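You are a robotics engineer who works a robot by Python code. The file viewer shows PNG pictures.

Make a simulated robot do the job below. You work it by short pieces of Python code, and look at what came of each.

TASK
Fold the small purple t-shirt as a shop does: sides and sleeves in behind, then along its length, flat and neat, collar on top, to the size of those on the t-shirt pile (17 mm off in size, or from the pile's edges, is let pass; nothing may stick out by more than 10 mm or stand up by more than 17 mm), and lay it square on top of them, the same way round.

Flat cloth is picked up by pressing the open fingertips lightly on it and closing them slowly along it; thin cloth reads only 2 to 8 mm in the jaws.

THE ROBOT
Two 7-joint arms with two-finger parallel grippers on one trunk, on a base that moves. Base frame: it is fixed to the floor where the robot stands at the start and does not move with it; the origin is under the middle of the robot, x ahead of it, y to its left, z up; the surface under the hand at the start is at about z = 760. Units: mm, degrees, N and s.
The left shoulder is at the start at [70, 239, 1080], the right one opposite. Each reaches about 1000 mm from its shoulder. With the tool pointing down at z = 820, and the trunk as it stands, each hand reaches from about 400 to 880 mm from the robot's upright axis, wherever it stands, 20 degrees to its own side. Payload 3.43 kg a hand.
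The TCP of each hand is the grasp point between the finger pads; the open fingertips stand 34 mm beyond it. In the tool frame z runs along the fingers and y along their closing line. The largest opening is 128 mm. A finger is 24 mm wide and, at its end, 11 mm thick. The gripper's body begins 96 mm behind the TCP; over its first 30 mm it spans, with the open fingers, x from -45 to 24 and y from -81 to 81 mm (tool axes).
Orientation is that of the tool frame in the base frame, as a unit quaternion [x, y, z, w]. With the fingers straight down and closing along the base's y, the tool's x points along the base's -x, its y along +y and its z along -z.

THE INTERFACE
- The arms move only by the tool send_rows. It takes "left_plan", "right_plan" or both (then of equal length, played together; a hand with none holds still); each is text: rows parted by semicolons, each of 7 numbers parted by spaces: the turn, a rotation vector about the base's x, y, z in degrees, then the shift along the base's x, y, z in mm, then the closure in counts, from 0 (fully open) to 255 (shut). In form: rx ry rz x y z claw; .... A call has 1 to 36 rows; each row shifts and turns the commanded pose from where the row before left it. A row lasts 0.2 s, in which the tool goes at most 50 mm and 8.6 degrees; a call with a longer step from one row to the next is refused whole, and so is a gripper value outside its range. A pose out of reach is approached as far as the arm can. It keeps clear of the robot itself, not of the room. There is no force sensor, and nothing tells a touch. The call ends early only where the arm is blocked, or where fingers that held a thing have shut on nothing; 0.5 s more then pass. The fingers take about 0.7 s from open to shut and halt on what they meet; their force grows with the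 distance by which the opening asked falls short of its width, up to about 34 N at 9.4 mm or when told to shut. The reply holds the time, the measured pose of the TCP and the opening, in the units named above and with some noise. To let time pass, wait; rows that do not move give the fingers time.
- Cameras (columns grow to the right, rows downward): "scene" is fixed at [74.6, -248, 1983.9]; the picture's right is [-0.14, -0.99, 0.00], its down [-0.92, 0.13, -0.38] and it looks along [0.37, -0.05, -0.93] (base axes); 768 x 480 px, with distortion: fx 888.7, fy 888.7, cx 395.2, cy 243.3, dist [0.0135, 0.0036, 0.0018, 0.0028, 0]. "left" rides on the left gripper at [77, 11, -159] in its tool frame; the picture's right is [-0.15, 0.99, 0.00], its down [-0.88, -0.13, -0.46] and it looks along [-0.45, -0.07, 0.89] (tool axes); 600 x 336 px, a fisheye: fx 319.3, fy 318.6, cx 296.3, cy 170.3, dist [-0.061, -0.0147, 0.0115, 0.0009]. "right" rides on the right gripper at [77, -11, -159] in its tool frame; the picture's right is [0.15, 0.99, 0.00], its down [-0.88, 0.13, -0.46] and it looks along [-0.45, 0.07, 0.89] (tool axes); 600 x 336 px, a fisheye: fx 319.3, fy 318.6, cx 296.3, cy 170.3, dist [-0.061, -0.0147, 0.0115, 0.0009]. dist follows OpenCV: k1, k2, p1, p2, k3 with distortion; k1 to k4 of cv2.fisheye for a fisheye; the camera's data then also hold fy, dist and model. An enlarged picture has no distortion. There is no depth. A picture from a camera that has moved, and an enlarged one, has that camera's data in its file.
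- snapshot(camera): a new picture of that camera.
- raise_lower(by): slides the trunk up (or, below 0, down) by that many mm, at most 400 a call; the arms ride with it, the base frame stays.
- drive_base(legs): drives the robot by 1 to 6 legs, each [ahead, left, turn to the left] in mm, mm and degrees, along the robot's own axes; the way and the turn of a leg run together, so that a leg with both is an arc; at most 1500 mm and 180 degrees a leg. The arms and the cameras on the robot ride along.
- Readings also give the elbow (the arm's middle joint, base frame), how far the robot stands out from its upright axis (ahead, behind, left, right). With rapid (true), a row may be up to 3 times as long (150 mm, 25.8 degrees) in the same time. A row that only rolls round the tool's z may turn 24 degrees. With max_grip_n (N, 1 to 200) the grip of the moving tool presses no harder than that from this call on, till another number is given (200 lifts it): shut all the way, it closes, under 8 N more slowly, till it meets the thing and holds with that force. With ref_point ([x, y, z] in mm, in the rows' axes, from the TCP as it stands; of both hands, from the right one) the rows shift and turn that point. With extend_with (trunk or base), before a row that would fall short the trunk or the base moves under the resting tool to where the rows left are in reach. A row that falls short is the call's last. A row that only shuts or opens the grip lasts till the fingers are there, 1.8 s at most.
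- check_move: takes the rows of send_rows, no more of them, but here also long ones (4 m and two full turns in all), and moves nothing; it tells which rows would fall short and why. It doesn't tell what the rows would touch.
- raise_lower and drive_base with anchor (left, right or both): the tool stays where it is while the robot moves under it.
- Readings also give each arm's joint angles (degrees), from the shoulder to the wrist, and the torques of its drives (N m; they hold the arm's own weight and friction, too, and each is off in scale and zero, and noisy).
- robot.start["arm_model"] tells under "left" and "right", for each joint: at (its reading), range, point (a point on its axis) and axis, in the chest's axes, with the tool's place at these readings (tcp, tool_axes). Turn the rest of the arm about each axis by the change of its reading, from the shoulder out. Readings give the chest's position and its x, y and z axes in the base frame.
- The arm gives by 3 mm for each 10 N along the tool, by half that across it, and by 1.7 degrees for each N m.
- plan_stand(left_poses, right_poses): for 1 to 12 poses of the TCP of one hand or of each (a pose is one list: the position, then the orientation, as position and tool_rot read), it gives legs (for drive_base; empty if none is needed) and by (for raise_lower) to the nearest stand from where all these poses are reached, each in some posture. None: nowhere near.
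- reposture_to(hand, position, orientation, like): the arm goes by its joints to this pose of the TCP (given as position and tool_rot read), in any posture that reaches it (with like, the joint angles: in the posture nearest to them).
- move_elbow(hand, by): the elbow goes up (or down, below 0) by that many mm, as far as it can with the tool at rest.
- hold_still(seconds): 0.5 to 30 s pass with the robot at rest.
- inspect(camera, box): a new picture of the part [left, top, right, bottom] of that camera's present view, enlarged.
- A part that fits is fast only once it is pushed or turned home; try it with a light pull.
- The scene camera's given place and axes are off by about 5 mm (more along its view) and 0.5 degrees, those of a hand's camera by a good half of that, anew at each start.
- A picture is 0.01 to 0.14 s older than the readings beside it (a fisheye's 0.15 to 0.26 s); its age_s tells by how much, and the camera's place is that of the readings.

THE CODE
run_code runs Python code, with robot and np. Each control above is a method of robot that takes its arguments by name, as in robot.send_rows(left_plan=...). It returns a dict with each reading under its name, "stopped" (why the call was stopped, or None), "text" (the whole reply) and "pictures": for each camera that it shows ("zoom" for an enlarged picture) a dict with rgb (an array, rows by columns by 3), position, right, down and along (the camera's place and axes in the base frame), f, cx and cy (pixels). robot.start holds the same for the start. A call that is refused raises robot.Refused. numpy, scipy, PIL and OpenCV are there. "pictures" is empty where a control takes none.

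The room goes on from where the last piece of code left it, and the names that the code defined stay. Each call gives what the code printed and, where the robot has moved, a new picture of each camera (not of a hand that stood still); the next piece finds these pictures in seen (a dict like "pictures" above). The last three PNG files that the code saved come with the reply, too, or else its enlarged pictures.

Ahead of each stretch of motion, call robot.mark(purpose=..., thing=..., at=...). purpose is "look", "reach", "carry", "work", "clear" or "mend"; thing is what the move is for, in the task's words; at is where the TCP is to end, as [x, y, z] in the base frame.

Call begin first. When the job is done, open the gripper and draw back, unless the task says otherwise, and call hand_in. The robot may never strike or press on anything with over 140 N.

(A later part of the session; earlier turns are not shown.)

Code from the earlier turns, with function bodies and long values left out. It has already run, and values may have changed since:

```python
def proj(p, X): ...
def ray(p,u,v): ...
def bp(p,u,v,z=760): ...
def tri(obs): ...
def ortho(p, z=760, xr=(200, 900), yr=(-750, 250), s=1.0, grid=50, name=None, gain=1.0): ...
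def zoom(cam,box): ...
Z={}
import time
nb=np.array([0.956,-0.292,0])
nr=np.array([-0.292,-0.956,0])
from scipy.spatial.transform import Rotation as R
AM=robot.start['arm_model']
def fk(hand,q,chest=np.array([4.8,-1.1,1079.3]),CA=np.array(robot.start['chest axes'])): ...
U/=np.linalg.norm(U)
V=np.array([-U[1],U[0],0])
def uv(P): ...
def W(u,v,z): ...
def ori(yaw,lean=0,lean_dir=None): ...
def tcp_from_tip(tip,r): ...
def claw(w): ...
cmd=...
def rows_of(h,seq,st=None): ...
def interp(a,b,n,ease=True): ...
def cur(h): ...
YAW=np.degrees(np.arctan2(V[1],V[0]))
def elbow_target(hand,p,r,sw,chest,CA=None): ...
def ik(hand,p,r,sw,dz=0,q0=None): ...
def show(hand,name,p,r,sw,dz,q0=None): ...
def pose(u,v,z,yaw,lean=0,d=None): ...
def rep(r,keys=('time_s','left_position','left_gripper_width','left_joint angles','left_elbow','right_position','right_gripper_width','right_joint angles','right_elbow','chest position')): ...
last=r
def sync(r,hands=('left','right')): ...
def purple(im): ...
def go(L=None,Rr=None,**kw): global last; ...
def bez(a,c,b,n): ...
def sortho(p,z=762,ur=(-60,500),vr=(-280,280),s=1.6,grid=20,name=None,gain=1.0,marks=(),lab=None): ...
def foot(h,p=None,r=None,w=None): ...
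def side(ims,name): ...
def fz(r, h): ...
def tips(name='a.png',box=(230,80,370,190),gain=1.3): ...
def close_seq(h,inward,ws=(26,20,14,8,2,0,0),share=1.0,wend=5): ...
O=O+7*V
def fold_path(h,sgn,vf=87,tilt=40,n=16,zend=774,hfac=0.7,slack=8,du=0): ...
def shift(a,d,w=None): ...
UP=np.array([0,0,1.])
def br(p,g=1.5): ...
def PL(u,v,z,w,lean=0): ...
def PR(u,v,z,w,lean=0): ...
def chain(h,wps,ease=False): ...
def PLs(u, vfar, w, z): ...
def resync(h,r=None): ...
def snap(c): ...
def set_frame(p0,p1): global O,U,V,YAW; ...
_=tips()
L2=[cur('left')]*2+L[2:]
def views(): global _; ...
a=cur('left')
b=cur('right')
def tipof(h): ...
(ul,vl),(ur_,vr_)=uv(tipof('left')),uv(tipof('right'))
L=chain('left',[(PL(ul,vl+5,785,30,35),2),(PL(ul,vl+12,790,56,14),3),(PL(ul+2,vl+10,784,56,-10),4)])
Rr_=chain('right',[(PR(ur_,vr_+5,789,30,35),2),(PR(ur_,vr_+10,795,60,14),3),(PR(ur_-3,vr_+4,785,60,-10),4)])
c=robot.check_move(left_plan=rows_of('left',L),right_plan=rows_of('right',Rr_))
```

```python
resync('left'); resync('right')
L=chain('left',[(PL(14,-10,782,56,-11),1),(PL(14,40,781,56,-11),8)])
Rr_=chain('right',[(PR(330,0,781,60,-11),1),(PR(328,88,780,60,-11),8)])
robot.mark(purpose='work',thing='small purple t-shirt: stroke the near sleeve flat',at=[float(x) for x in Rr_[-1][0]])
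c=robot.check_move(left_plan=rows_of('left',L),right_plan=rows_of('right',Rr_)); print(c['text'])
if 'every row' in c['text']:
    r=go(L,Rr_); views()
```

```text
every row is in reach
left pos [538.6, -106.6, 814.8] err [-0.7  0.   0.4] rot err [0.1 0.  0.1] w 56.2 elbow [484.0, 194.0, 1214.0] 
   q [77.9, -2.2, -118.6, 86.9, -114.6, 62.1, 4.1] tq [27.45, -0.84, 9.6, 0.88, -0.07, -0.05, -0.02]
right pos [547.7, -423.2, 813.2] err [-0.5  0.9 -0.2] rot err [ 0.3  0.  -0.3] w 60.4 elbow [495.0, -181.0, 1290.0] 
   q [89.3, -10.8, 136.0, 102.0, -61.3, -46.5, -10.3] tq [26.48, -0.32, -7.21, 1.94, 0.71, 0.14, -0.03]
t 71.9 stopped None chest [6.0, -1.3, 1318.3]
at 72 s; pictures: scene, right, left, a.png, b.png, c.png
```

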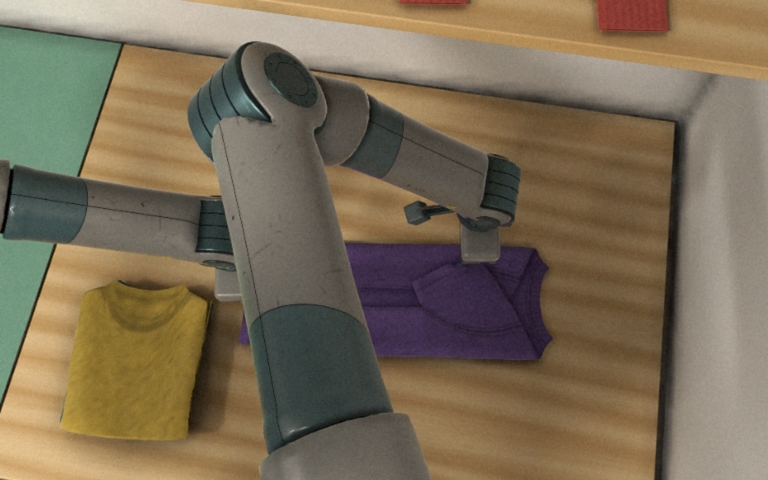

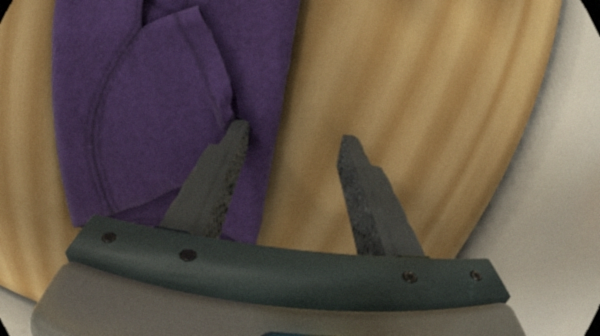

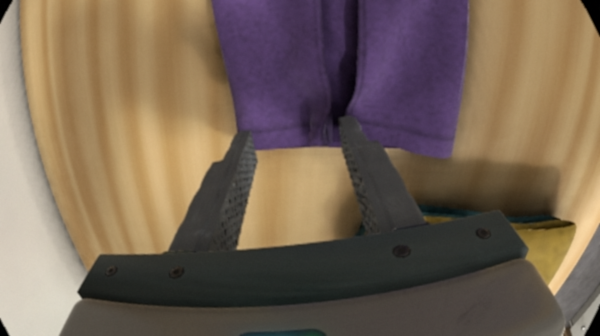

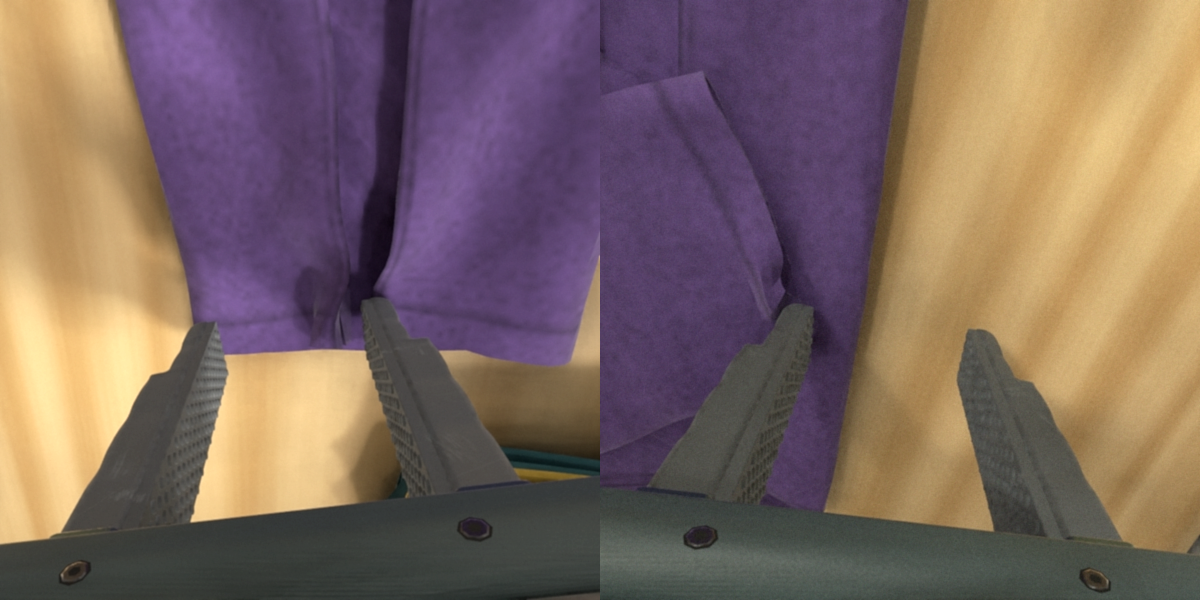

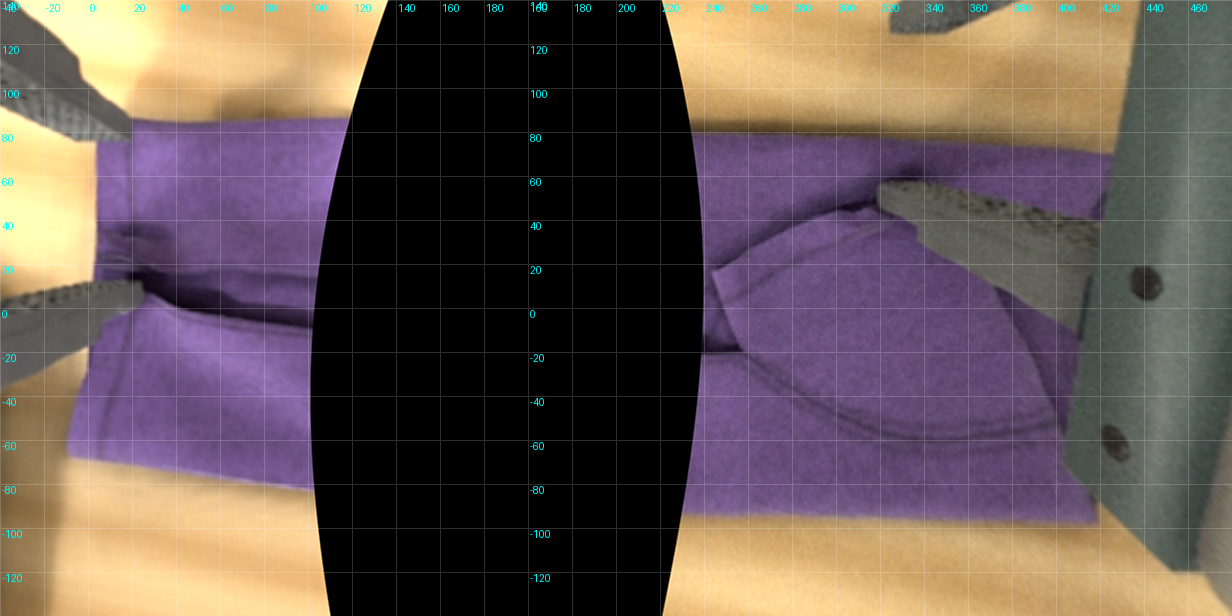

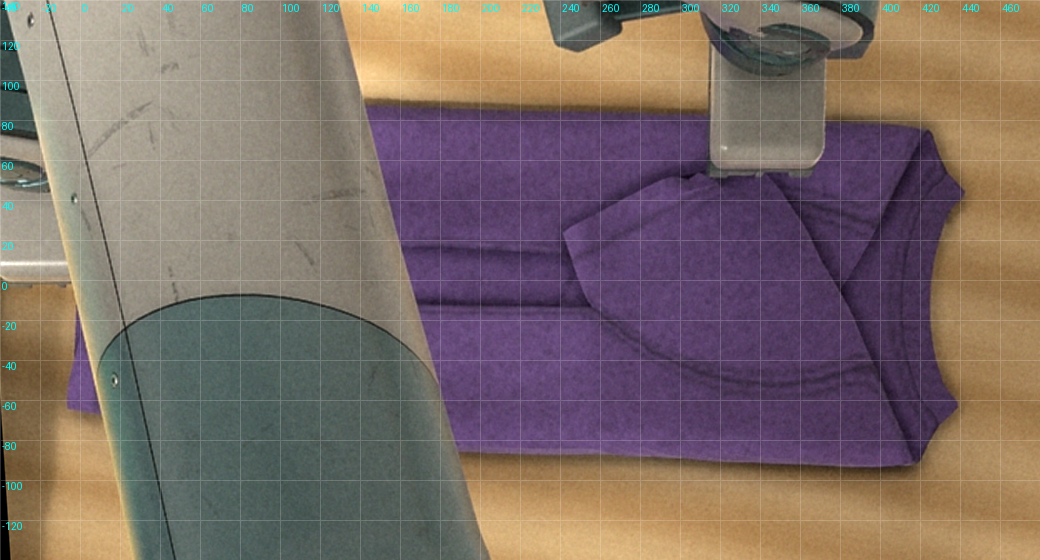

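```python
def hp(tip,yaw,out,tilt,Ud,Vd,w=0):
    """hand with its closing line along Ud, leaning by out toward Vd (signed) and then by tilt toward Ud"""
    r=ori(yaw,out,Vd) if out else ori(yaw)
    r=R.from_rotvec(np.cross([0,0,1],Ud)*np.radians(tilt))*r
    return (tcp_from_tip(tip,r),r,w)
Y2=YAW+180
PA=np.radians(-10.5); PU=np.array([np.cos(PA),np.sin(PA),0]); PV=np.array([-PU[1],PU[0],0])   # pile: PU toward its collar, PV to its left
PC=np.array([436,63,0.])
plan={'right':[('hem',hp(W(28,60,764),Y2,12,0,U,V)),('apex',hp(W(-50,60,920),Y2,12,0,U,V)),('laid',hp(W(190,55,785),Y2,12,25,U,V)),('pinch',hp(W(185,55,768),Y2,12,0,U,V)),('hang',hp(W(60,40,1010),Y2,12,0,U,V)),
  ('start',hp(PC-100*PU-55*PV+[0,0,1005],79.5,-12,20,PU,PV)),('end',hp(PC+55*PU-55*PV+[0,0,825],79.5,-12,40,PU,PV))],
 'left':[('hem',hp(W(28,-45,764),Y2,-15,0,U,V)),('apex',hp(W(-50,-45,920),Y2,-15,0,U,V)),('laid',hp(W(190,-50,785),Y2,-15,25,U,V)),('pinch',hp(W(185,-55,768),Y2,-15,0,U,V)),('hang',hp(W(60,-70,1010),Y2,-15,0,U,V)),
  ('start',hp(PC-100*PU+55*PV+[0,0,1005],79.5,15,20,PU,PV)),('end',hp(PC+55*PU+55*PV+[0,0,825],79.5,15,40,PU,PV))]}
q=last['left_joint angles']
for n,p in plan['left']: q=show('left',n,p[0],p[1],75,238,q)
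for q0 in ([75,10,-110,80,-95,65,0],[75,10,-110,80,85,-65,0]):
    q=q0
    for n,p in plan['right']: q=show('right',n,p[0],p[1],75,238,q)
```

```text
left hem sw 75 q [  75.   -5. -124.   99. -127.   67.  113.] elbow [ 477.  177. 1195.] wrist [ 390. -102. 1025.] D 552 err 0  
left apex sw 75 q [  89.    9. -113.  120. -118.   75.  111.] elbow [ 498.  276. 1300.] wrist [ 400.  -25. 1181.] D 444 err 0  
left laid sw 75 q [  65.  -43. -129.   44. -104.   86.   86.] elbow [ 330.  -72. 1176.] wrist [ 352. -372. 1021.] D 735 err 0 BAD [2]
left pinch sw 75 q [  74.  -26. -124.   76. -115.   65.  109.] elbow [ 425.   30. 1197.] wrist [ 361. -257. 1029.] D 644 err 0 BAD [2]
left hang sw 75 q [  97.   -5. -104.  115. -103.   80.  115.] elbow [ 491.  168. 1363.] wrist [ 362. -131. 1271.] D 474 err 0  
left start sw 75 q [  97.   43. -112.  131.  -72.   64.  -19.] elbow [ 404.  508. 1350.] wrist [ 448.  188. 1250.] D 388 err 0  
left end sw 75 q [  73.   19. -110.   65.  -58.   85.  -56.] elbow [ 465.  350. 1190.] wrist [ 678.  145. 1025.] D 681 err 0  
right hem sw 75 q [  74.   23. -112.   80.  -88.   66.   65.] elbow [ 459. -376. 1197.] wrist [ 620. -131. 1028.] D 631 err 0  
right apex sw 75 q [  88.   17. -109.   87.  -78.   74.   73.] elbow [ 487. -339. 1297.] wrist [ 629.  -53. 1184.] D 604 err 0  
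right laid sw 75 q [  66.   52. -100.   85.  -72.   56.   25.] elbow [ 333. -556. 1196.] wrist [ 581. -402. 1024.] D 611 err 0  
right pinch sw 75 q [  71.   41. -107.   88.  -93.   68.   55.] elbow [ 393. -498. 1201.] wrist [ 595. -286. 1032.] D 600 err 0  
right hang sw 75 q [  98.   33. -109.  103.  -74.   78.   72.] elbow [ 443. -449. 1361.] wrist [ 596. -160. 1274.] D 534 err 0  
right start sw 75 q [  96.   20. -109.  130.  -83.   54.  206.] elbow [ 481. -359. 1353.] wrist [ 406.  -44. 1253.] D 394 err 0 BAD [7]
right end sw 75 q [  74.   16. -112.   73.  -52.   68.  146.] elbow [ 471. -330. 1195.] wrist [ 637.  -87. 1027.] D 655 err 0  
right hem sw 75 q [  74.   23. -112.   80.   91.  -66. -115.] elbow [ 459. -376. 1197.] wrist [ 620. -131. 1028.] D 631 err 0  
right apex sw 75 q [  88.   17. -109.   87.  102.  -74. -107.] elbow [ 487. -339. 1297.] wrist [ 629.  -53. 1184.] D 604 err 0  
right laid sw 75 q [  66.   52. -100.   85.  108.  -56. -155.] elbow [ 334. -556. 1196.] wrist [ 581. -402. 1024.] D 611 err 0  
right pinch sw 75 q [  71.   41. -107.   88.   87.  -68. -125.] elbow [ 393. -498. 1201.] wrist [ 595. -286. 1032.] D 600 err 0  
right hang sw 75 q [  98.   33. -109.  103.  106.  -78. -108.] elbow [ 443. -449. 1361.] wrist [ 596. -160. 1274.] D 534 err 0  
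right start sw 75 q [  96.   20. -109.  130.   97.  -54.   26.] elbow [ 481. -359. 1353.] wrist [ 406.  -44. 1253.] D 394 err 0  
right end sw 75 q [  74.   16. -112.   73.  128.  -68.  -34.] elbow [ 471. -330. 1195.] wrist [ 637.  -87. 1027.] D 655 err 0
at 72 s; pictures: none, as the robot has not moved
```

```python
rL=ori(YAW+180,15,-V)
wait=(np.array([470,130,900.]),rL,40)
L=chain('left',[(PL(14,24,781,56,-11),3),(PL(14,18,812,56,-11),2)])
L+=bez(L[-1],[510,-40,900],wait,12)
Rr_=chain('right',[(PR(328,108,782,60,-11),3),(PR(328,112,812,56,-9),2),(PR(345,70,860,40,0),6)])
c=robot.check_move(left_plan=rows_of('left',L),right_plan=rows_of('right',Rr_+[Rr_[-1]]*6)); print(c['text'])
robot.mark(purpose='clear',thing='small purple t-shirt: sides folded in',at=[float(x) for x in wait[0]])
if 'every row' in c['text']:
    r=go(L,Rr_)
    Z['e']=zoom('scene',[215,200,590,420])
    sortho(Z['e'],z=765,name='c.png',ur=(-40,480),vr=(-140,140),s=2,gain=1.4)
    sortho(snap('right'),z=766,ur=(160,480),vr=(-140,140),s=2.5,gain=1.5,name='b.png')
```

```text
every row is in reach
Traceback (most recent call last):
  File "code46", line 10, in <module>
    r=go(L,Rr_)
  File "code12", line 15, in go
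    r=robot.send_rows(**a,**kw); last=r
Refused: row 10 steps farther than a row can; nothing moved
at 72 s; pictures: scene
```

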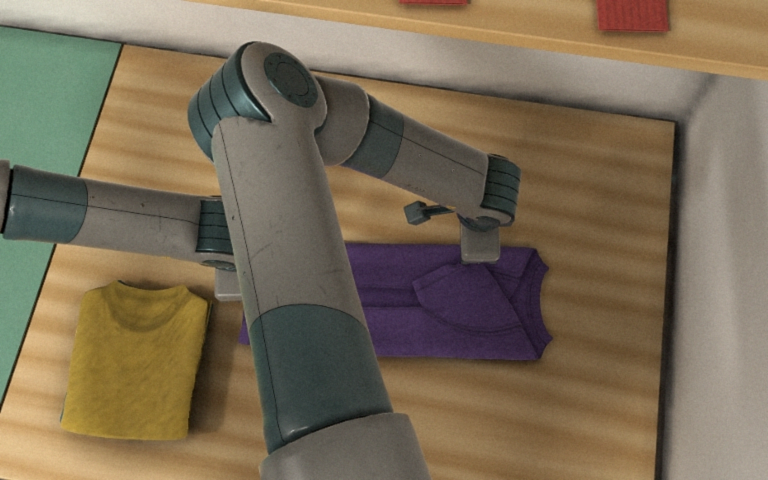

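```python
L=chain('left',[(PL(14,24,781,56,-11),3),(PL(14,18,812,56,-11),2)])
L+=bez(L[-1],[510,-40,900],wait,14)
r=go(L,Rr_)
Z['e']=zoom('scene',[215,200,590,420])
sortho(Z['e'],z=765,name='c.png',ur=(-40,480),vr=(-140,140),s=2,gain=1.4)
sortho(snap('right'),z=766,ur=(160,480),vr=(-140,140),s=2.5,gain=1.5,name='b.png')
```

```text
left pos [470.4, 129.6, 899.6] err [ 0.4 -0.4 -0.4] rot err [-0.  -0.3  0. ] w 41.9 elbow [417.0, 466.0, 1206.0] 
   q [73.4, 36.1, -105.9, 128.9, -132.8, 79.8, 93.1] tq [21.94, 2.55, 8.91, 3.73, -0.1, 0.07, 0.0]
right pos [533.9, -439.0, 894.6] err [-0.8  0.6  0.6] rot err [ 0.2  0.2 -0.3] w 40.0 elbow [495.0, -186.0, 1354.0] 
   q [97.6, -10.4, 131.7, 102.5, -89.0, -49.4, 7.8] tq [26.96, 0.15, -8.0, 0.49, 0.48, 0.06, -0.07]
t 76.9 stopped None chest [5.7, 0.1, 1318.8]
at 77 s; pictures: scene, right, left, c.png, b.png
```

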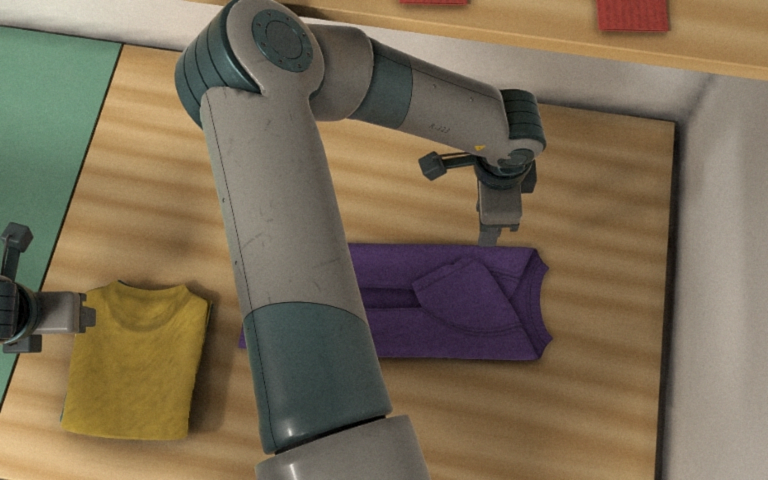

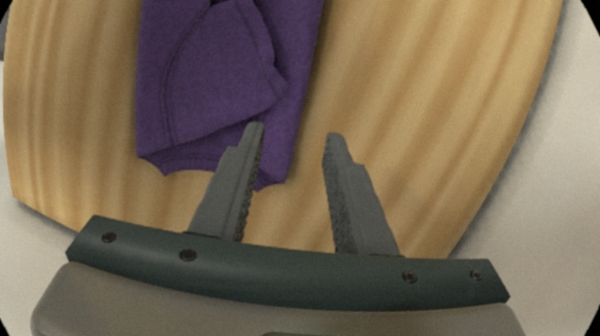

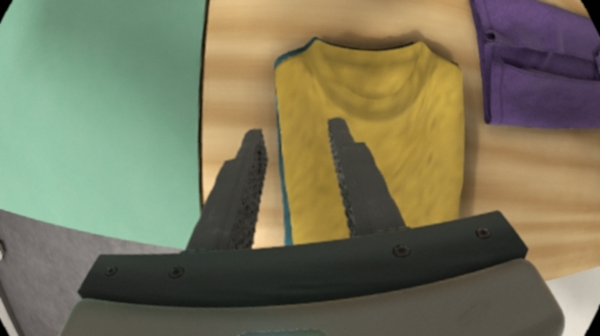

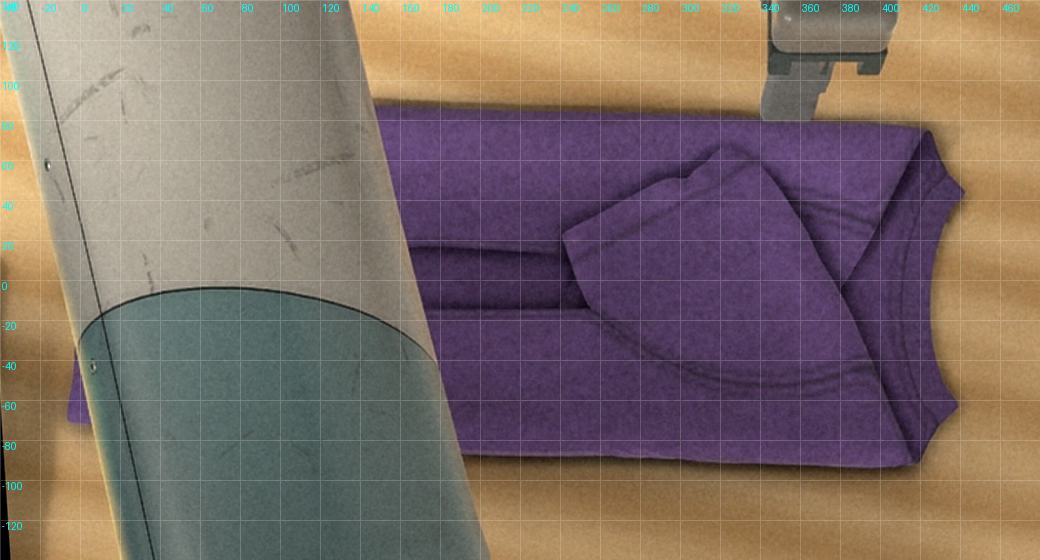

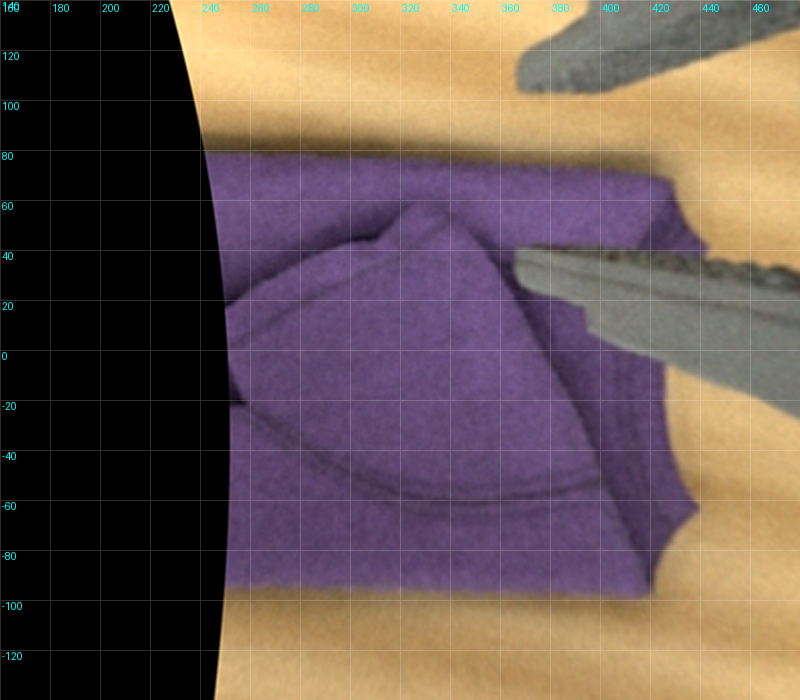

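```python
Z['el']=zoom('scene',[190,0,430,110])
Z['lp2']=zoom('left',[250,10,490,250])
Z['lhem']=zoom('left',[450,0,600,150])
print(last['text'])
```

```text
time_s: 76.9
left_position: [470.4, 129.6, 899.6]
left_tool_rot: [0.989, -0.061, 0.133, 0.008]
left_gripper_width: 41.9
left_joint angles: [73.4, 36.1, -105.9, 128.9, -132.8, 79.8, 93.1]
left_joint torques: [21.94, 2.55, 8.91, 3.73, -0.1, 0.07, 0.0]
left_elbow: [417.0, 466.0, 1206.0]
right_position: [533.9, -439.0, 894.6]
right_tool_rot: [0.751, 0.66, 0.0, -0.002]
right_gripper_width: 40.0
right_joint angles: [97.6, -10.4, 131.7, 102.5, -89.0, -49.4, 7.8]
right_joint torques: [26.96, 0.15, -8.0, 0.49, 0.48, 0.06, -0.07]
right_elbow: [495.0, -186.0, 1354.0]
left joints allow a turn about the tool's z of: [290.0, -120.0]
right joints allow a turn about the tool's z of: [160.0, -180.0]
trunk travel left (down, up): [-800.0, 140.0]
robot x, y, heading: [-0.7, -0.9, 0.2]
stands out: [600.0, 300.0, 540.0, 490.0]
chest position: [5.7, 0.1, 1318.8]
chest axes: [[1.0, 0.0001, -0.0044], [-0.0001, 1.0, -0.0001], [0.0044, 0.0001, 1.0]]
at 77 s; pictures: 168_zoom.png, 169_zoom.png, 170_zoom.png
```

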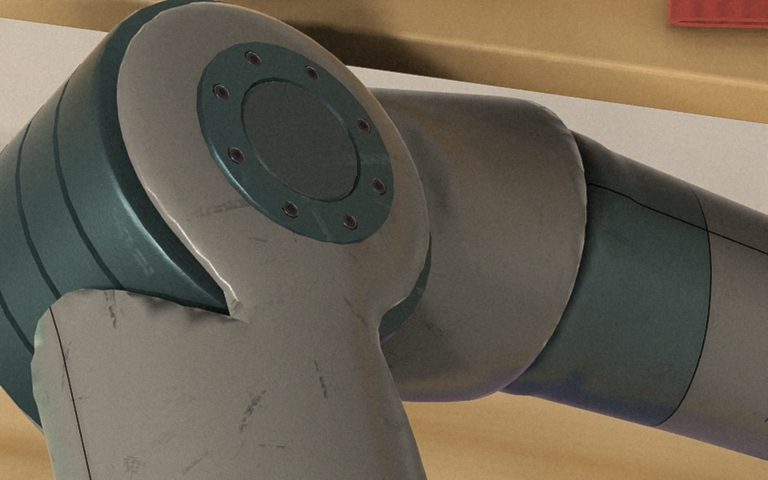

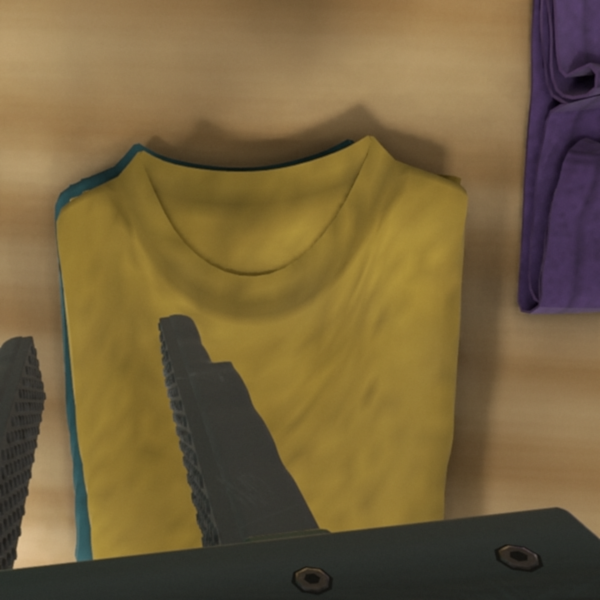

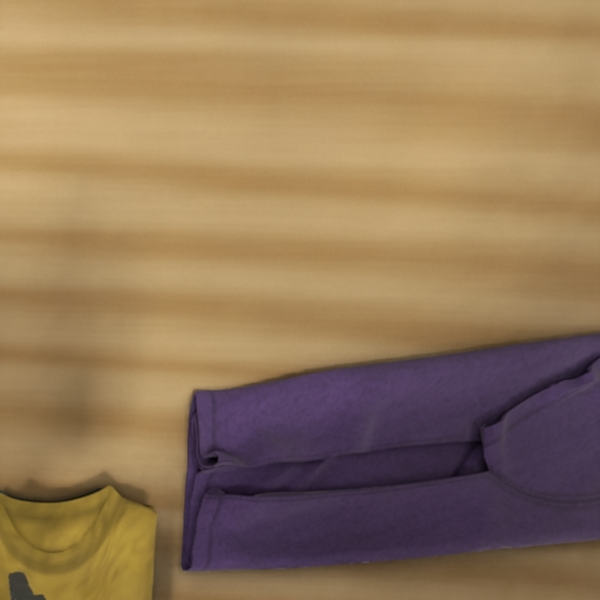

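```python
from scipy.optimize import minimize
CHn=np.array([5.7,0,1318.8])
mR=AM['right']; P_=np.array(mR['point']); A_=np.array(mR['axis']); A_/=np.linalg.norm(A_,axis=1)[:,None]; AT=np.array(mR['at']); TC=np.array(mR['tcp']); TA=np.array(mR['tool_axes']).T
def fkb(Q):
    n=len(Q); Rm=np.tile(np.eye(3),(n,1,1)); t=np.zeros((n,3)); pts=[]
    for i in range(7):
        p=Rm@P_[i]+t; a=Rm@A_[i]; pts.append(p)
        Ri=R.from_rotvec(a*np.radians(Q[:,i]-AT[i])[:,None]).as_matrix()
        Rm=Ri@Rm; t=np.einsum('nij,nj->ni',Ri,t-p)+p
    return Rm@TC+t+CHn, Rm@TA, np.stack(pts,1)+CHn
def spheres(Q):
    T,Rt,pts=fkb(Q); E=pts[:,3]; Wr=pts[:,5]
    tl=lambda x,y,z: T+Rt@np.array([x,y,z],float)
    C=[E,(E+Wr)/2,Wr,tl(0,0,-170),tl(0,60,-120),tl(0,-60,-120),tl(77,-11,-165),tl(0,0,20),(E+pts[:,1])/2]
    return np.stack(C,1),np.array([80,60,65,55,45,45,35,35,65.]),T
def clear(Q):
    C,rad,T=spheres(Q)
    dn=600-C@nb; dz=1260-C[...,2]
    shelf=np.where((dn>0)&(dz>0),np.hypot(dn,dz),np.maximum(dn,dz))-rad
    wall=np.minimum(530-C@nr,900-C@nb)-rad; table=C[...,2]-800-rad
    body=np.hypot(C[...,0]+20,C[...,1])-170-rad; body[:,8]=100
    lq=fk('left',last['left_joint angles'],CHn,np.eye(3)); LP=np.array([lq[2][3],lq[2][5],lq[0],(lq[0]+lq[2][5])/2+[40,0,0]])
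    la=np.min(np.linalg.norm(C[:,:,None]-LP,axis=-1),-1)-rad-100
    return np.stack([shelf.min(1),wall.min(1),table.min(1),body.min(1),la.min(1)],1),T,C
rg=np.array(mR['range'])
qs=np.array(last['right_joint angles'])
goal=hp(W(60,60,860),Y2,12,0,U,V)
qB=show('right','goal B',goal[0],goal[1],75,239,[74,23,-112,80,91,-66,-115]); qA=show('right','goal A',goal[0],goal[1],75,239,[74,23,-112,80,-88,66,65])
def evalpath(Ws,n=12):
    out=[]
    for a,b in zip(Ws[:-1],Ws[1:]):
        Q=a+(b-a)*np.linspace(0,1,n)[:,None]; cl,T,C=clear(Q)
        d=T[-1]-T[0]; s=np.clip((T-T[0])@d/(d@d),0,1); dev=np.linalg.norm(T-T[0]-s[:,None]*d,axis=1)
        sink=min(T[0,2],T[-1,2])-T[:,2]
        out.append((cl,dev,sink,np.linalg.norm(np.diff(T,axis=0),axis=1).sum(),np.linalg.norm(np.diff(C[:,2],axis=0),axis=1).sum(),T))
    return out
def cost(x,qg):
    Ws=[qs]+list(x.reshape(-1,7))+[qg]; c=0
    for k,(cl,dev,sink,l1,l2,T) in enumerate(evalpath(Ws)):
        m=np.array([40,40,30,30,30.]); v=np.maximum(m-cl,0)
        if k==0: v[:,0]=np.maximum(np.minimum(40,cl[0,0]+np.arange(len(cl))*8)-cl[:,0],0)
        c+=l1+0.5*l2+0.5*(v**2).sum()+0.5*(np.maximum(dev-140,0)**2).sum()+0.5*(np.maximum(sink-25,0)**2).sum()+0.002*((Ws[k+1]-Ws[k])**2).sum()
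    return c
res={}
for nm,qg in (('B',qB),('A',qA)):
  for k in (1,2):
    x0=np.array([qs+(qg-qs)*(i+1)/(k+1) for i in range(k)]); x0[:,0]=45; x0[:,5]=10
    s=minimize(cost,x0.ravel(),args=(qg,),method='L-BFGS-B',bounds=[(a+6,b-6) for a,b in rg]*k,options=dict(maxiter=120,eps=1e-3))
    Ws=[qs]+list(s.x.reshape(-1,7))+[qg]; res[nm,k]=Ws; print(nm,k,round(s.fun)); print(np.round(Ws))
    for cl,dev,sink,l1,l2,T in evalpath(Ws,30): print('   clear',np.round(cl.min(0)),'dev',round(dev.max()),'sink',round(sink.max()),'len',round(l1),round(l2),'end',np.round(T[-1]))
```

```text
right goal B sw 75 q [  83.   30. -110.   91.   95.  -71. -113.] elbow [ 453. -425. 1262.] wrist [ 616. -162. 1124.] D 585 err 0  
right goal A sw 75 q [  83.   30. -110.   91.  -85.   71.   67.] elbow [ 453. -425. 1262.] wrist [ 616. -163. 1124.] D 585 err 0  
B 1 22499
[[  98.  -10.  132.  102.  -89.  -49.    8.]
 [   1.   -7.   16.   93.  -91. -109.  -84.]
 [  83.   30. -110.   91.   95.  -71. -113.]]
   clear [-37. -19.  13. -12. 165.] dev 179 sink 0 len 465 476 end [ 303. -481.  850.]
   clear [-38.  94.   5. -12.  53.] dev 201 sink 4 len 942 519 end [ 568. -155.  894.]
B 2 6995
[[  98.  -10.  132.  102.  -89.  -49.    8.]
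 [  50.  -17.   86.   58.  -19.   72.  -25.]
 [  -8.   21.    1.  120.  -55.  -68.  -74.]
 [  83.   30. -110.   91.   95.  -71. -113.]]
   clear [-37.  29.  29. 100. 112.] dev 136 sink 5 len 469 308 end [ 607. -543. 1014.]
   clear [125.  34.  28. 100. 113.] dev 141 sink 0 len 347 462 end [ 508. -540.  993.]
   clear [-38.  91.  16. 100.  38.] dev 146 sink 23 len 762 418 end [ 568. -155.  894.]
A 1 163735
[[  98.  -10.  132.  102.  -89.  -49.    8.]
 [  30.   25.   33.   23.  -12.  100.   89.]
 [  83.   30. -110.   91.  -85.   71.   67.]]
   clear [ -37. -146.  -54.  100.  224.] dev 284 sink 0 len 946 551 end [ 585. -626. 1028.]
   clear [-38.  -8. -54. 100. 106.] dev 288 sink 0 len 909 820 end [ 568. -155.  894.]
A 2 7680
[[  98.  -10.  132.  102.  -89.  -49.    8.]
 [  39.   -4.   29.   41. -135. -101.   23.]
 [  17.    4.  -33.   78. -158.  -28.   99.]
 [  83.   30. -110.   91.  -85.   71.   67.]]
   clear [-37.  38.  30. 100. 181.] dev 144 sink 0 len 394 523 end [ 597. -496.  996.]
   clear [124.  38.  25. 100.  52.] dev 148 sink 0 len 631 276 end [ 703.   12. 1001.]
   clear [-38. 171.  24. 100.  26.] dev 146 sink 16 len 551 318 end [ 568. -155.  894.]
at 77 s; pictures: none, as the robot has not moved
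```

```python
goal=hp(W(110,40,900),Y2,12,0,U,V)
qB=show('right','goal B',goal[0],goal[1],112,239,[74,23,-80,80,110,-90,-115])
print(np.round(clear(qB[None])[0]))
rng=np.random.default_rng(0); best=[]
t0=time.time()
for trial in range(10):
    k=2
    x0=np.array([qs+(qB-qs)*(i+1)/(k+1) for i in range(k)]); x0[:,0]=rng.uniform(15,50,k); x0[:,5]=rng.uniform(-50,50,k); x0[:,3]=rng.uniform(60,110,k); x0[:,4]+=rng.uniform(-40,40,k)
    s=minimize(cost,x0.ravel(),args=(qB,),method='L-BFGS-B',bounds=[(a+6,b-6) for a,b in rg]*k,options=dict(maxiter=70,eps=1e-3))
    best.append((s.fun,[qs]+list(s.x.reshape(-1,7))+[qB]))
    if time.time()-t0>100: break
best.sort(key=lambda b:b[0])
for f,Ws in best[:3]:
    print(round(f)); print(np.round(Ws))
    for cl,dev,sink,l1,l2,T in evalpath(Ws,30): print('   clear',np.round(cl.min(0)),'dev',round(dev.max()),'sink',round(sink.max()),'len',round(l1),round(l2),'end',np.round(T[-1]))
```

```text
right goal B sw 112 q [  55.   36.  -63.  101.   75. -104. -115.] elbow [ 377. -470. 1127.] wrist [ 590. -210. 1164.] D 543 err 0  
[[ 30. 112.  79. 100. 153.]]
1145
[[  98.  -10.  132.  102.  -89.  -49.    8.]
 [  43.  -17.   65.  105.  -19. -109.  -33.]
 [  15.   10.  -13.  109.  -25. -109.  -71.]
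 [  55.   36.  -63.  101.   75. -104. -115.]]
   clear [-37. 119.  30. 100. 116.] dev 82 sink 0 len 242 144 end [ 588. -393.  883.]
   clear [ 41. 155.  30. 100. 118.] dev 68 sink 0 len 180 304 end [ 570. -355.  880.]
   clear [ 30. 112.  30. 100. 147.] dev 91 sink 0 len 278 155 end [ 542. -202.  934.]
1154
[[  98.  -10.  132.  102.  -89.  -49.    8.]
 [  47.  -17.   66.  100.  -28. -109.  -30.]
 [  13.   25.    4.   94.   79. -108.  -67.]
 [  55.   36.  -63.  101.   75. -104. -115.]]
   clear [-37. 130.  30. 100. 112.] dev 73 sink 0 len 225 135 end [ 598. -388.  883.]
   clear [ 69.  99.  30. 100. 112.] dev 86 sink 0 len 335 154 end [ 496. -270.  878.]
   clear [ 30.  99.  30. 100. 153.] dev 23 sink 0 len 137 298 end [ 542. -202.  934.]
1154
[[  98.  -10.  132.  102.  -89.  -49.    8.]
 [  47.  -17.   66.   99.  -29. -109.  -29.]
 [  13.   25.    4.   93.   78. -109.  -70.]
 [  55.   36.  -63.  101.   75. -104. -115.]]
   clear [-37. 131.  30. 100. 112.] dev 73 sink 0 len 225 136 end [ 599. -387.  883.]
   clear [ 68. 104.  30. 100. 112.] dev 85 sink 0 len 337 155 end [ 496. -265.  878.]
   clear [ 30. 104.  30. 100. 153.] dev 23 sink 0 len 134 293 end [ 542. -202.  934.]
at 77 s; pictures: none, as the robot has not moved
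```

```python
best=[]
for x0 in ([25,0,30,100,-10,-105,-50],[35,-10,50,100,-20,-105,-40],[15,10,0,100,20,-105,-60]):
    s=minimize(cost,np.array(x0,float),args=(qB,),method='L-BFGS-B',bounds=[(a+6,b-6) for a,b in rg],options=dict(maxiter=100,eps=1e-3))
    best.append((s.fun,[qs,s.x,qB]))
best.sort(key=lambda b:b[0])
for f,Ws in best[:2]:
    print(round(f)); print(np.round(Ws))
    for cl,dev,sink,l1,l2,T in evalpath(Ws,30): print('   clear',np.round(cl.min(0)),'dev',round(dev.max()),'sink',round(sink.max()),'len',round(l1),round(l2),'end',np.round(T[-1]),'shelf',np.round(cl[:10,0]))
Ws=best[0][1]
T,Rt,pts=fkb(np.array(Ws)); print(np.round(Rt[:,:,2],2),np.round(pts[:,3]),np.round(pts[:,5]))
```

```text
4695
[[  98.  -10.  132.  102.  -89.  -49.    8.]
 [  10.  -12.   30.   98.   57. -109.  -45.]
 [  55.   36.  -63.  101.   75. -104. -115.]]
   clear [-37.  66.  17.   6. 111.] dev 168 sink 0 len 740 363 end [ 523. -121.  859.] shelf [-37. -27. -14. -10.  -8.  -5.   3.  15.  30.  48.]
   clear [ 10. 112.  17.   6.  81.] dev 141 sink 0 len 310 364 end [ 542. -202.  934.] shelf [262. 240. 219. 198. 179. 161. 143. 126. 110.  95.]
4735
[[  98.  -10.  132.  102.  -89.  -49.    8.]
 [  10.  -13.   30.   98.   56. -109.  -43.]
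 [  55.   36.  -63.  101.   75. -104. -115.]]
   clear [-37.  65.  18.   4. 104.] dev 167 sink 0 len 746 365 end [ 525. -113.  859.] shelf [-37. -27. -15.  -9.  -8.  -5.   3.  15.  30.  48.]
   clear [ 10. 112.  18.   4.  79.] dev 140 sink 0 len 310 358 end [ 542. -202.  934.] shelf [259. 237. 216. 196. 177. 159. 141. 124. 109.  94.]
[[ 0.01  0.   -1.  ]
 [ 0.25  0.91 -0.33]
 [-0.21  0.03 -0.98]] [[ 496. -185. 1356.]
 [ 174. -166.  909.]
 [ 378. -469. 1128.]] [[ 531. -439. 1136.]
 [ 466. -336.  938.]
 [ 590. -209. 1165.]]
at 77 s; pictures: none, as the robot has not moved
```

```python
robot.mark(purpose='reach',thing='small purple t-shirt: hem corners for the length fold',at=[float(x) for x in goal[0]])
r=robot.move_elbow(hand='right',by=-380); last=r; print(r['text'])
qs=np.array(r['right_joint angles'])
for sw,z in ((112,900),(120,870),(125,850),(130,840)):
    g=hp(W(110,40,z),Y2,12,0,U,V); q=show('right','goal',g[0],g[1],sw,239,qB)
    for cl,dev,sink,l1,l2,T in evalpath([qs,q],30): print('   clear',np.round(cl.min(0)),'dev',round(dev.max()),'sink',round(sink.max()),'len',round(l1),round(l2),'minz',round(T[:,2].min()))
```

```text
time_s: 79.7
left_position: [470.0, 129.7, 899.7]
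left_tool_rot: [0.989, -0.061, 0.133, 0.009]
left_gripper_width: 41.9
left_joint angles: [73.9, 35.9, -106.6, 128.9, -132.7, 79.3, 93.5]
left_joint torques: [23.6, 2.53, 8.76, 3.34, -0.09, 0.15, -0.04]
left_elbow: [418.1, 466.0, 1209.0]
right_position: [533.8, -438.9, 894.5]
right_tool_rot: [0.751, 0.66, -0.001, -0.003]
right_gripper_width: 40.0
right_joint angles: [40.5, -12.2, 51.6, 102.3, -42.3, -115.6, 35.9]
right_joint torques: [22.62, 2.05, -6.26, 7.54, 0.57, -0.05, 0.0]
right_elbow: [361.0, -174.0, 1010.0]
right hand out of reach, approached as far as the arm can: row 1
trunk travel left (down, up): [-800.0, 140.0]
robot x, y, heading: [-0.7, -0.9, 0.2]
stands out: [600.0, 300.0, 540.0, 500.0]
chest position: [5.2, 0.3, 1319.0]
chest axes: [[1.0, 0.0001, -0.0039], [-0.0001, 1.0, -0.0003], [0.0039, 0.0003, 1.0]]
right goal sw 112 q [  55.   36.  -63.  101.   75. -104. -115.] elbow [ 377. -470. 1127.] wrist [ 590. -210. 1164.] D 543 err 0  
   clear [-133.   42.   44.  100.  147.] dev 309 sink 0 len 775 500 minz 899
right goal sw 120 q [  47.   33.  -55.   99.   67. -108. -119.] elbow [ 359. -451. 1081.] wrist [ 590. -210. 1134.] D 552 err 0  
   clear [-99.  57.  44. 100. 147.] dev 277 sink 0 len 688 455 minz 899
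right goal sw 125 q [  43.   31.  -50.   97.   62. -110. -123.] elbow [ 346. -436. 1055.] wrist [ 590. -210. 1114.] D 559 err 0  
   clear [-76.  67.  29. 100. 147.] dev 255 sink 0 len 637 431 minz 884
right goal sw 130 q [  39.   28.  -45.   96.   57. -113. -126.] elbow [ 335. -422. 1035.] wrist [ 590. -210. 1104.] D 563 err 0  
   clear [-59.  78.  19. 100. 147.] dev 233 sink 0 len 590 407 minz 874
at 80 s; pictures: scene
```

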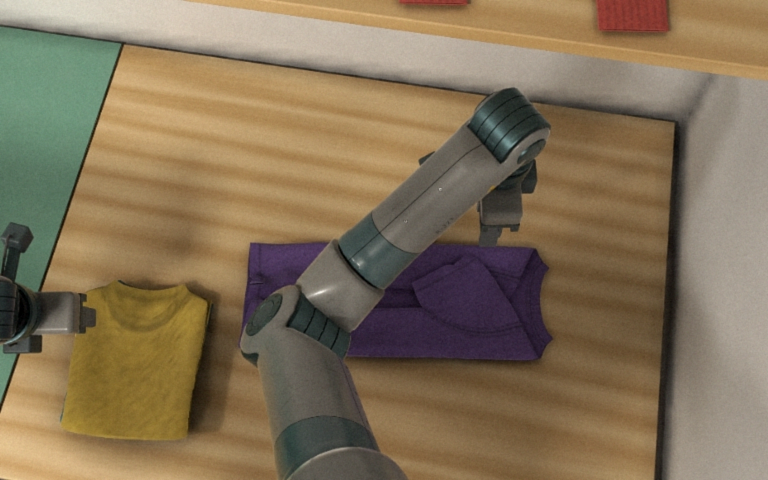

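```python
goal=hp(W(90,55,880),Y2,12,0,U,V); qB=show('right','goal',goal[0],goal[1],115,239,qB)
best=[]
for x0 in ([25,10,0,100,15,-108,-40],[30,15,-15,100,30,-108,-60]):
    s=minimize(cost,np.array(x0,float),args=(qB,),method='L-BFGS-B',bounds=[(a+5,b-5) for a,b in rg],options=dict(maxiter=100,eps=1e-3))
    best.append((s.fun,[qs,s.x,qB]))
best.sort(key=lambda b:b[0])
for f,Ws in best[:2]:
    print(round(f)); print(np.round(Ws))
    for cl,dev,sink,l1,l2,T in evalpath(Ws,30): print('   clear',np.round(cl.min(0)),'dev',round(dev.max()),'sink',round(sink.max()),'len',round(l1),round(l2),'end',np.round(T[-1]))
Ws=best[0][1]
T,Rt,pts=fkb(np.array(Ws)); print(np.round(Rt[:,:,2],2),np.round(pts[:,3]),np.round(pts[:,5]))
```

```text
right goal sw 115 q [  54.   32.  -62.   95.   71. -104. -117.] elbow [ 384. -444. 1110.] wrist [ 607. -192. 1144.] D 567 err 0  
669
[[  40.  -12.   52.  102.  -42. -116.   36.]
 [  16.   19.    6.  106.   44. -110.  -41.]
 [  54.   32.  -62.   95.   71. -104. -117.]]
   clear [ 44. 145.  30. 100. 147.] dev 85 sink 0 len 252 94 end [ 556. -309.  883.]
   clear [ 40. 139.  30. 100. 141.] dev 31 sink 0 len 190 243 end [ 559. -184.  914.]
669
[[  40.  -12.   52.  102.  -42. -116.   36.]
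 [  16.   19.    6.  106.   44. -110.  -40.]
 [  54.   32.  -62.   95.   71. -104. -117.]]
   clear [ 44. 145.  30. 100. 147.] dev 85 sink 0 len 252 94 end [ 556. -309.  883.]
   clear [ 40. 139.  30. 100. 141.] dev 31 sink 0 len 190 243 end [ 559. -184.  914.]
[[ 0.    0.   -1.  ]
 [ 0.18  0.38 -0.91]
 [-0.21  0.03 -0.98]] [[ 363. -173. 1012.]
 [ 213. -384.  941.]
 [ 385. -443. 1110.]] [[ 532. -439. 1135.]
 [ 513. -398. 1097.]
 [ 608. -191. 1145.]]
at 80 s; pictures: none, as the robot has not moved
```

```python
r=robot.reposture_to(hand='right',position=[float(x) for x in T[1]],orientation=[float(x) for x in R.from_matrix(Rt[1]).as_quat()],like=[float(x) for x in Ws[1]])
print(r['stopped'],r['time_s'],r['right_position'],r['right_joint angles'],r['right_elbow'],r['chest position'])
if not r['stopped'] and abs(r['right_joint angles'][2]-Ws[1][2])<30:
    r=robot.reposture_to(hand='right',position=[float(x) for x in goal[0]],orientation=[float(x) for x in goal[1].as_quat()],like=[float(x) for x in qB])
last=r; print(r['text']); resync('right'); resync('left')
```

```text
None 82.9 [555.1, -309.2, 882.7] [15.4, 27.8, -2.1, 106.4, 51.7, -102.3, -32.8] [202.0, -438.0, 963.0] [4.4, -0.6, 1319.5]
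time_s: 85.5
left_position: [469.8, 129.2, 899.9]
left_tool_rot: [0.989, -0.061, 0.133, 0.008]
left_gripper_width: 41.9
left_joint angles: [73.9, 35.9, -106.6, 129.0, -132.7, 79.4, 93.5]
left_joint torques: [23.42, 3.23, 8.52, 3.58, -0.1, 0.0, -0.01]
left_elbow: [418.1, 466.0, 1209.0]
right_position: [558.4, -185.7, 913.1]
right_tool_rot: [0.992, -0.063, -0.106, -0.008]
right_gripper_width: 40.0
right_joint angles: [53.8, 32.7, -61.8, 96.5, 71.7, -104.4, -116.6]
right_joint torques: [25.39, 3.43, 7.82, 5.08, 0.83, -0.11, -0.08]
right_elbow: [383.0, -446.0, 1110.0]
trunk travel left (down, up): [-800.0, 140.0]
robot x, y, heading: [-0.7, -0.9, 0.2]
stands out: [690.0, 300.0, 540.0, 530.0]
chest position: [5.3, -0.2, 1319.0]
chest axes: [[1.0, 0.0, -0.004], [0.0, 1.0, 0.0001], [0.004, -0.0001, 1.0]]
at 86 s; pictures: scene, right
```

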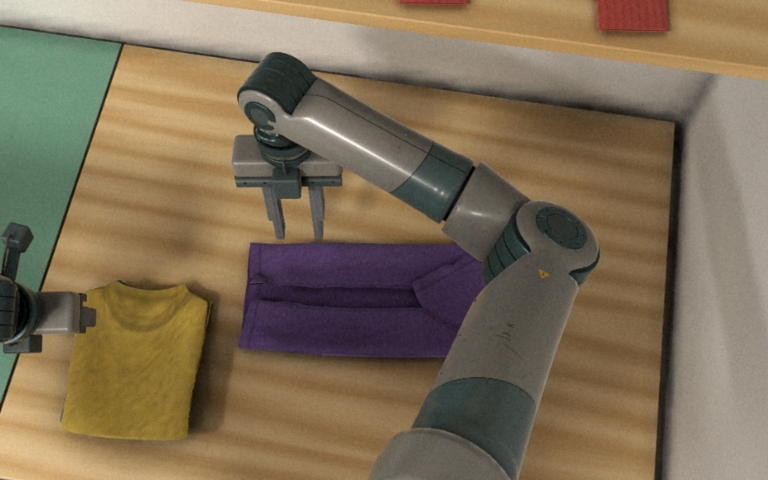

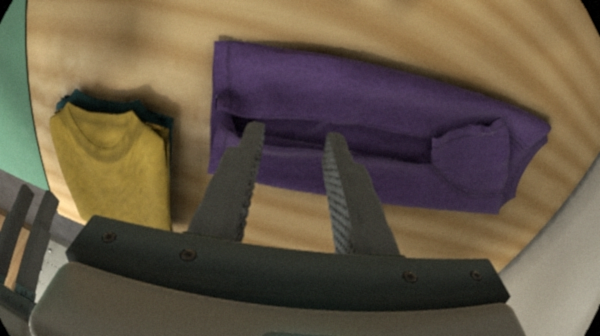

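```python
Z['e']=zoom('scene',[225,225,385,375]); sortho(Z['e'],z=767,name='a.png',ur=(-30,220),vr=(-110,110),s=4,gain=1.4,grid=10)
Z['rhem']=zoom('right',[190,30,270,190]); Z['rp2']=zoom('right',[35,80,190,235])
side([br(Z['rhem']),br(Z['rp2'],1.2)],'b.png')
def portho(p,z,name=None,s=3,gain=1.2,rr=(-140,140),**kw):
    global O,U,V
    sv=(O,U,V); O=PC.copy(); U=-PV; V=PU
    try: I=sortho(p,z=z,ur=rr,vr=(-140,150),s=s,grid=10,gain=gain,name=name,lab=20,**kw)
    finally: O,U,V=sv
    return I
Z['sp2']=zoom('scene',[40,260,230,455])
side([portho(Z['sp2'],792,s=2.6),portho(Z['lp2'],792,s=2.6)],'c.png')
```

```text
at 86 s; pictures: a.png, b.png, c.png
```

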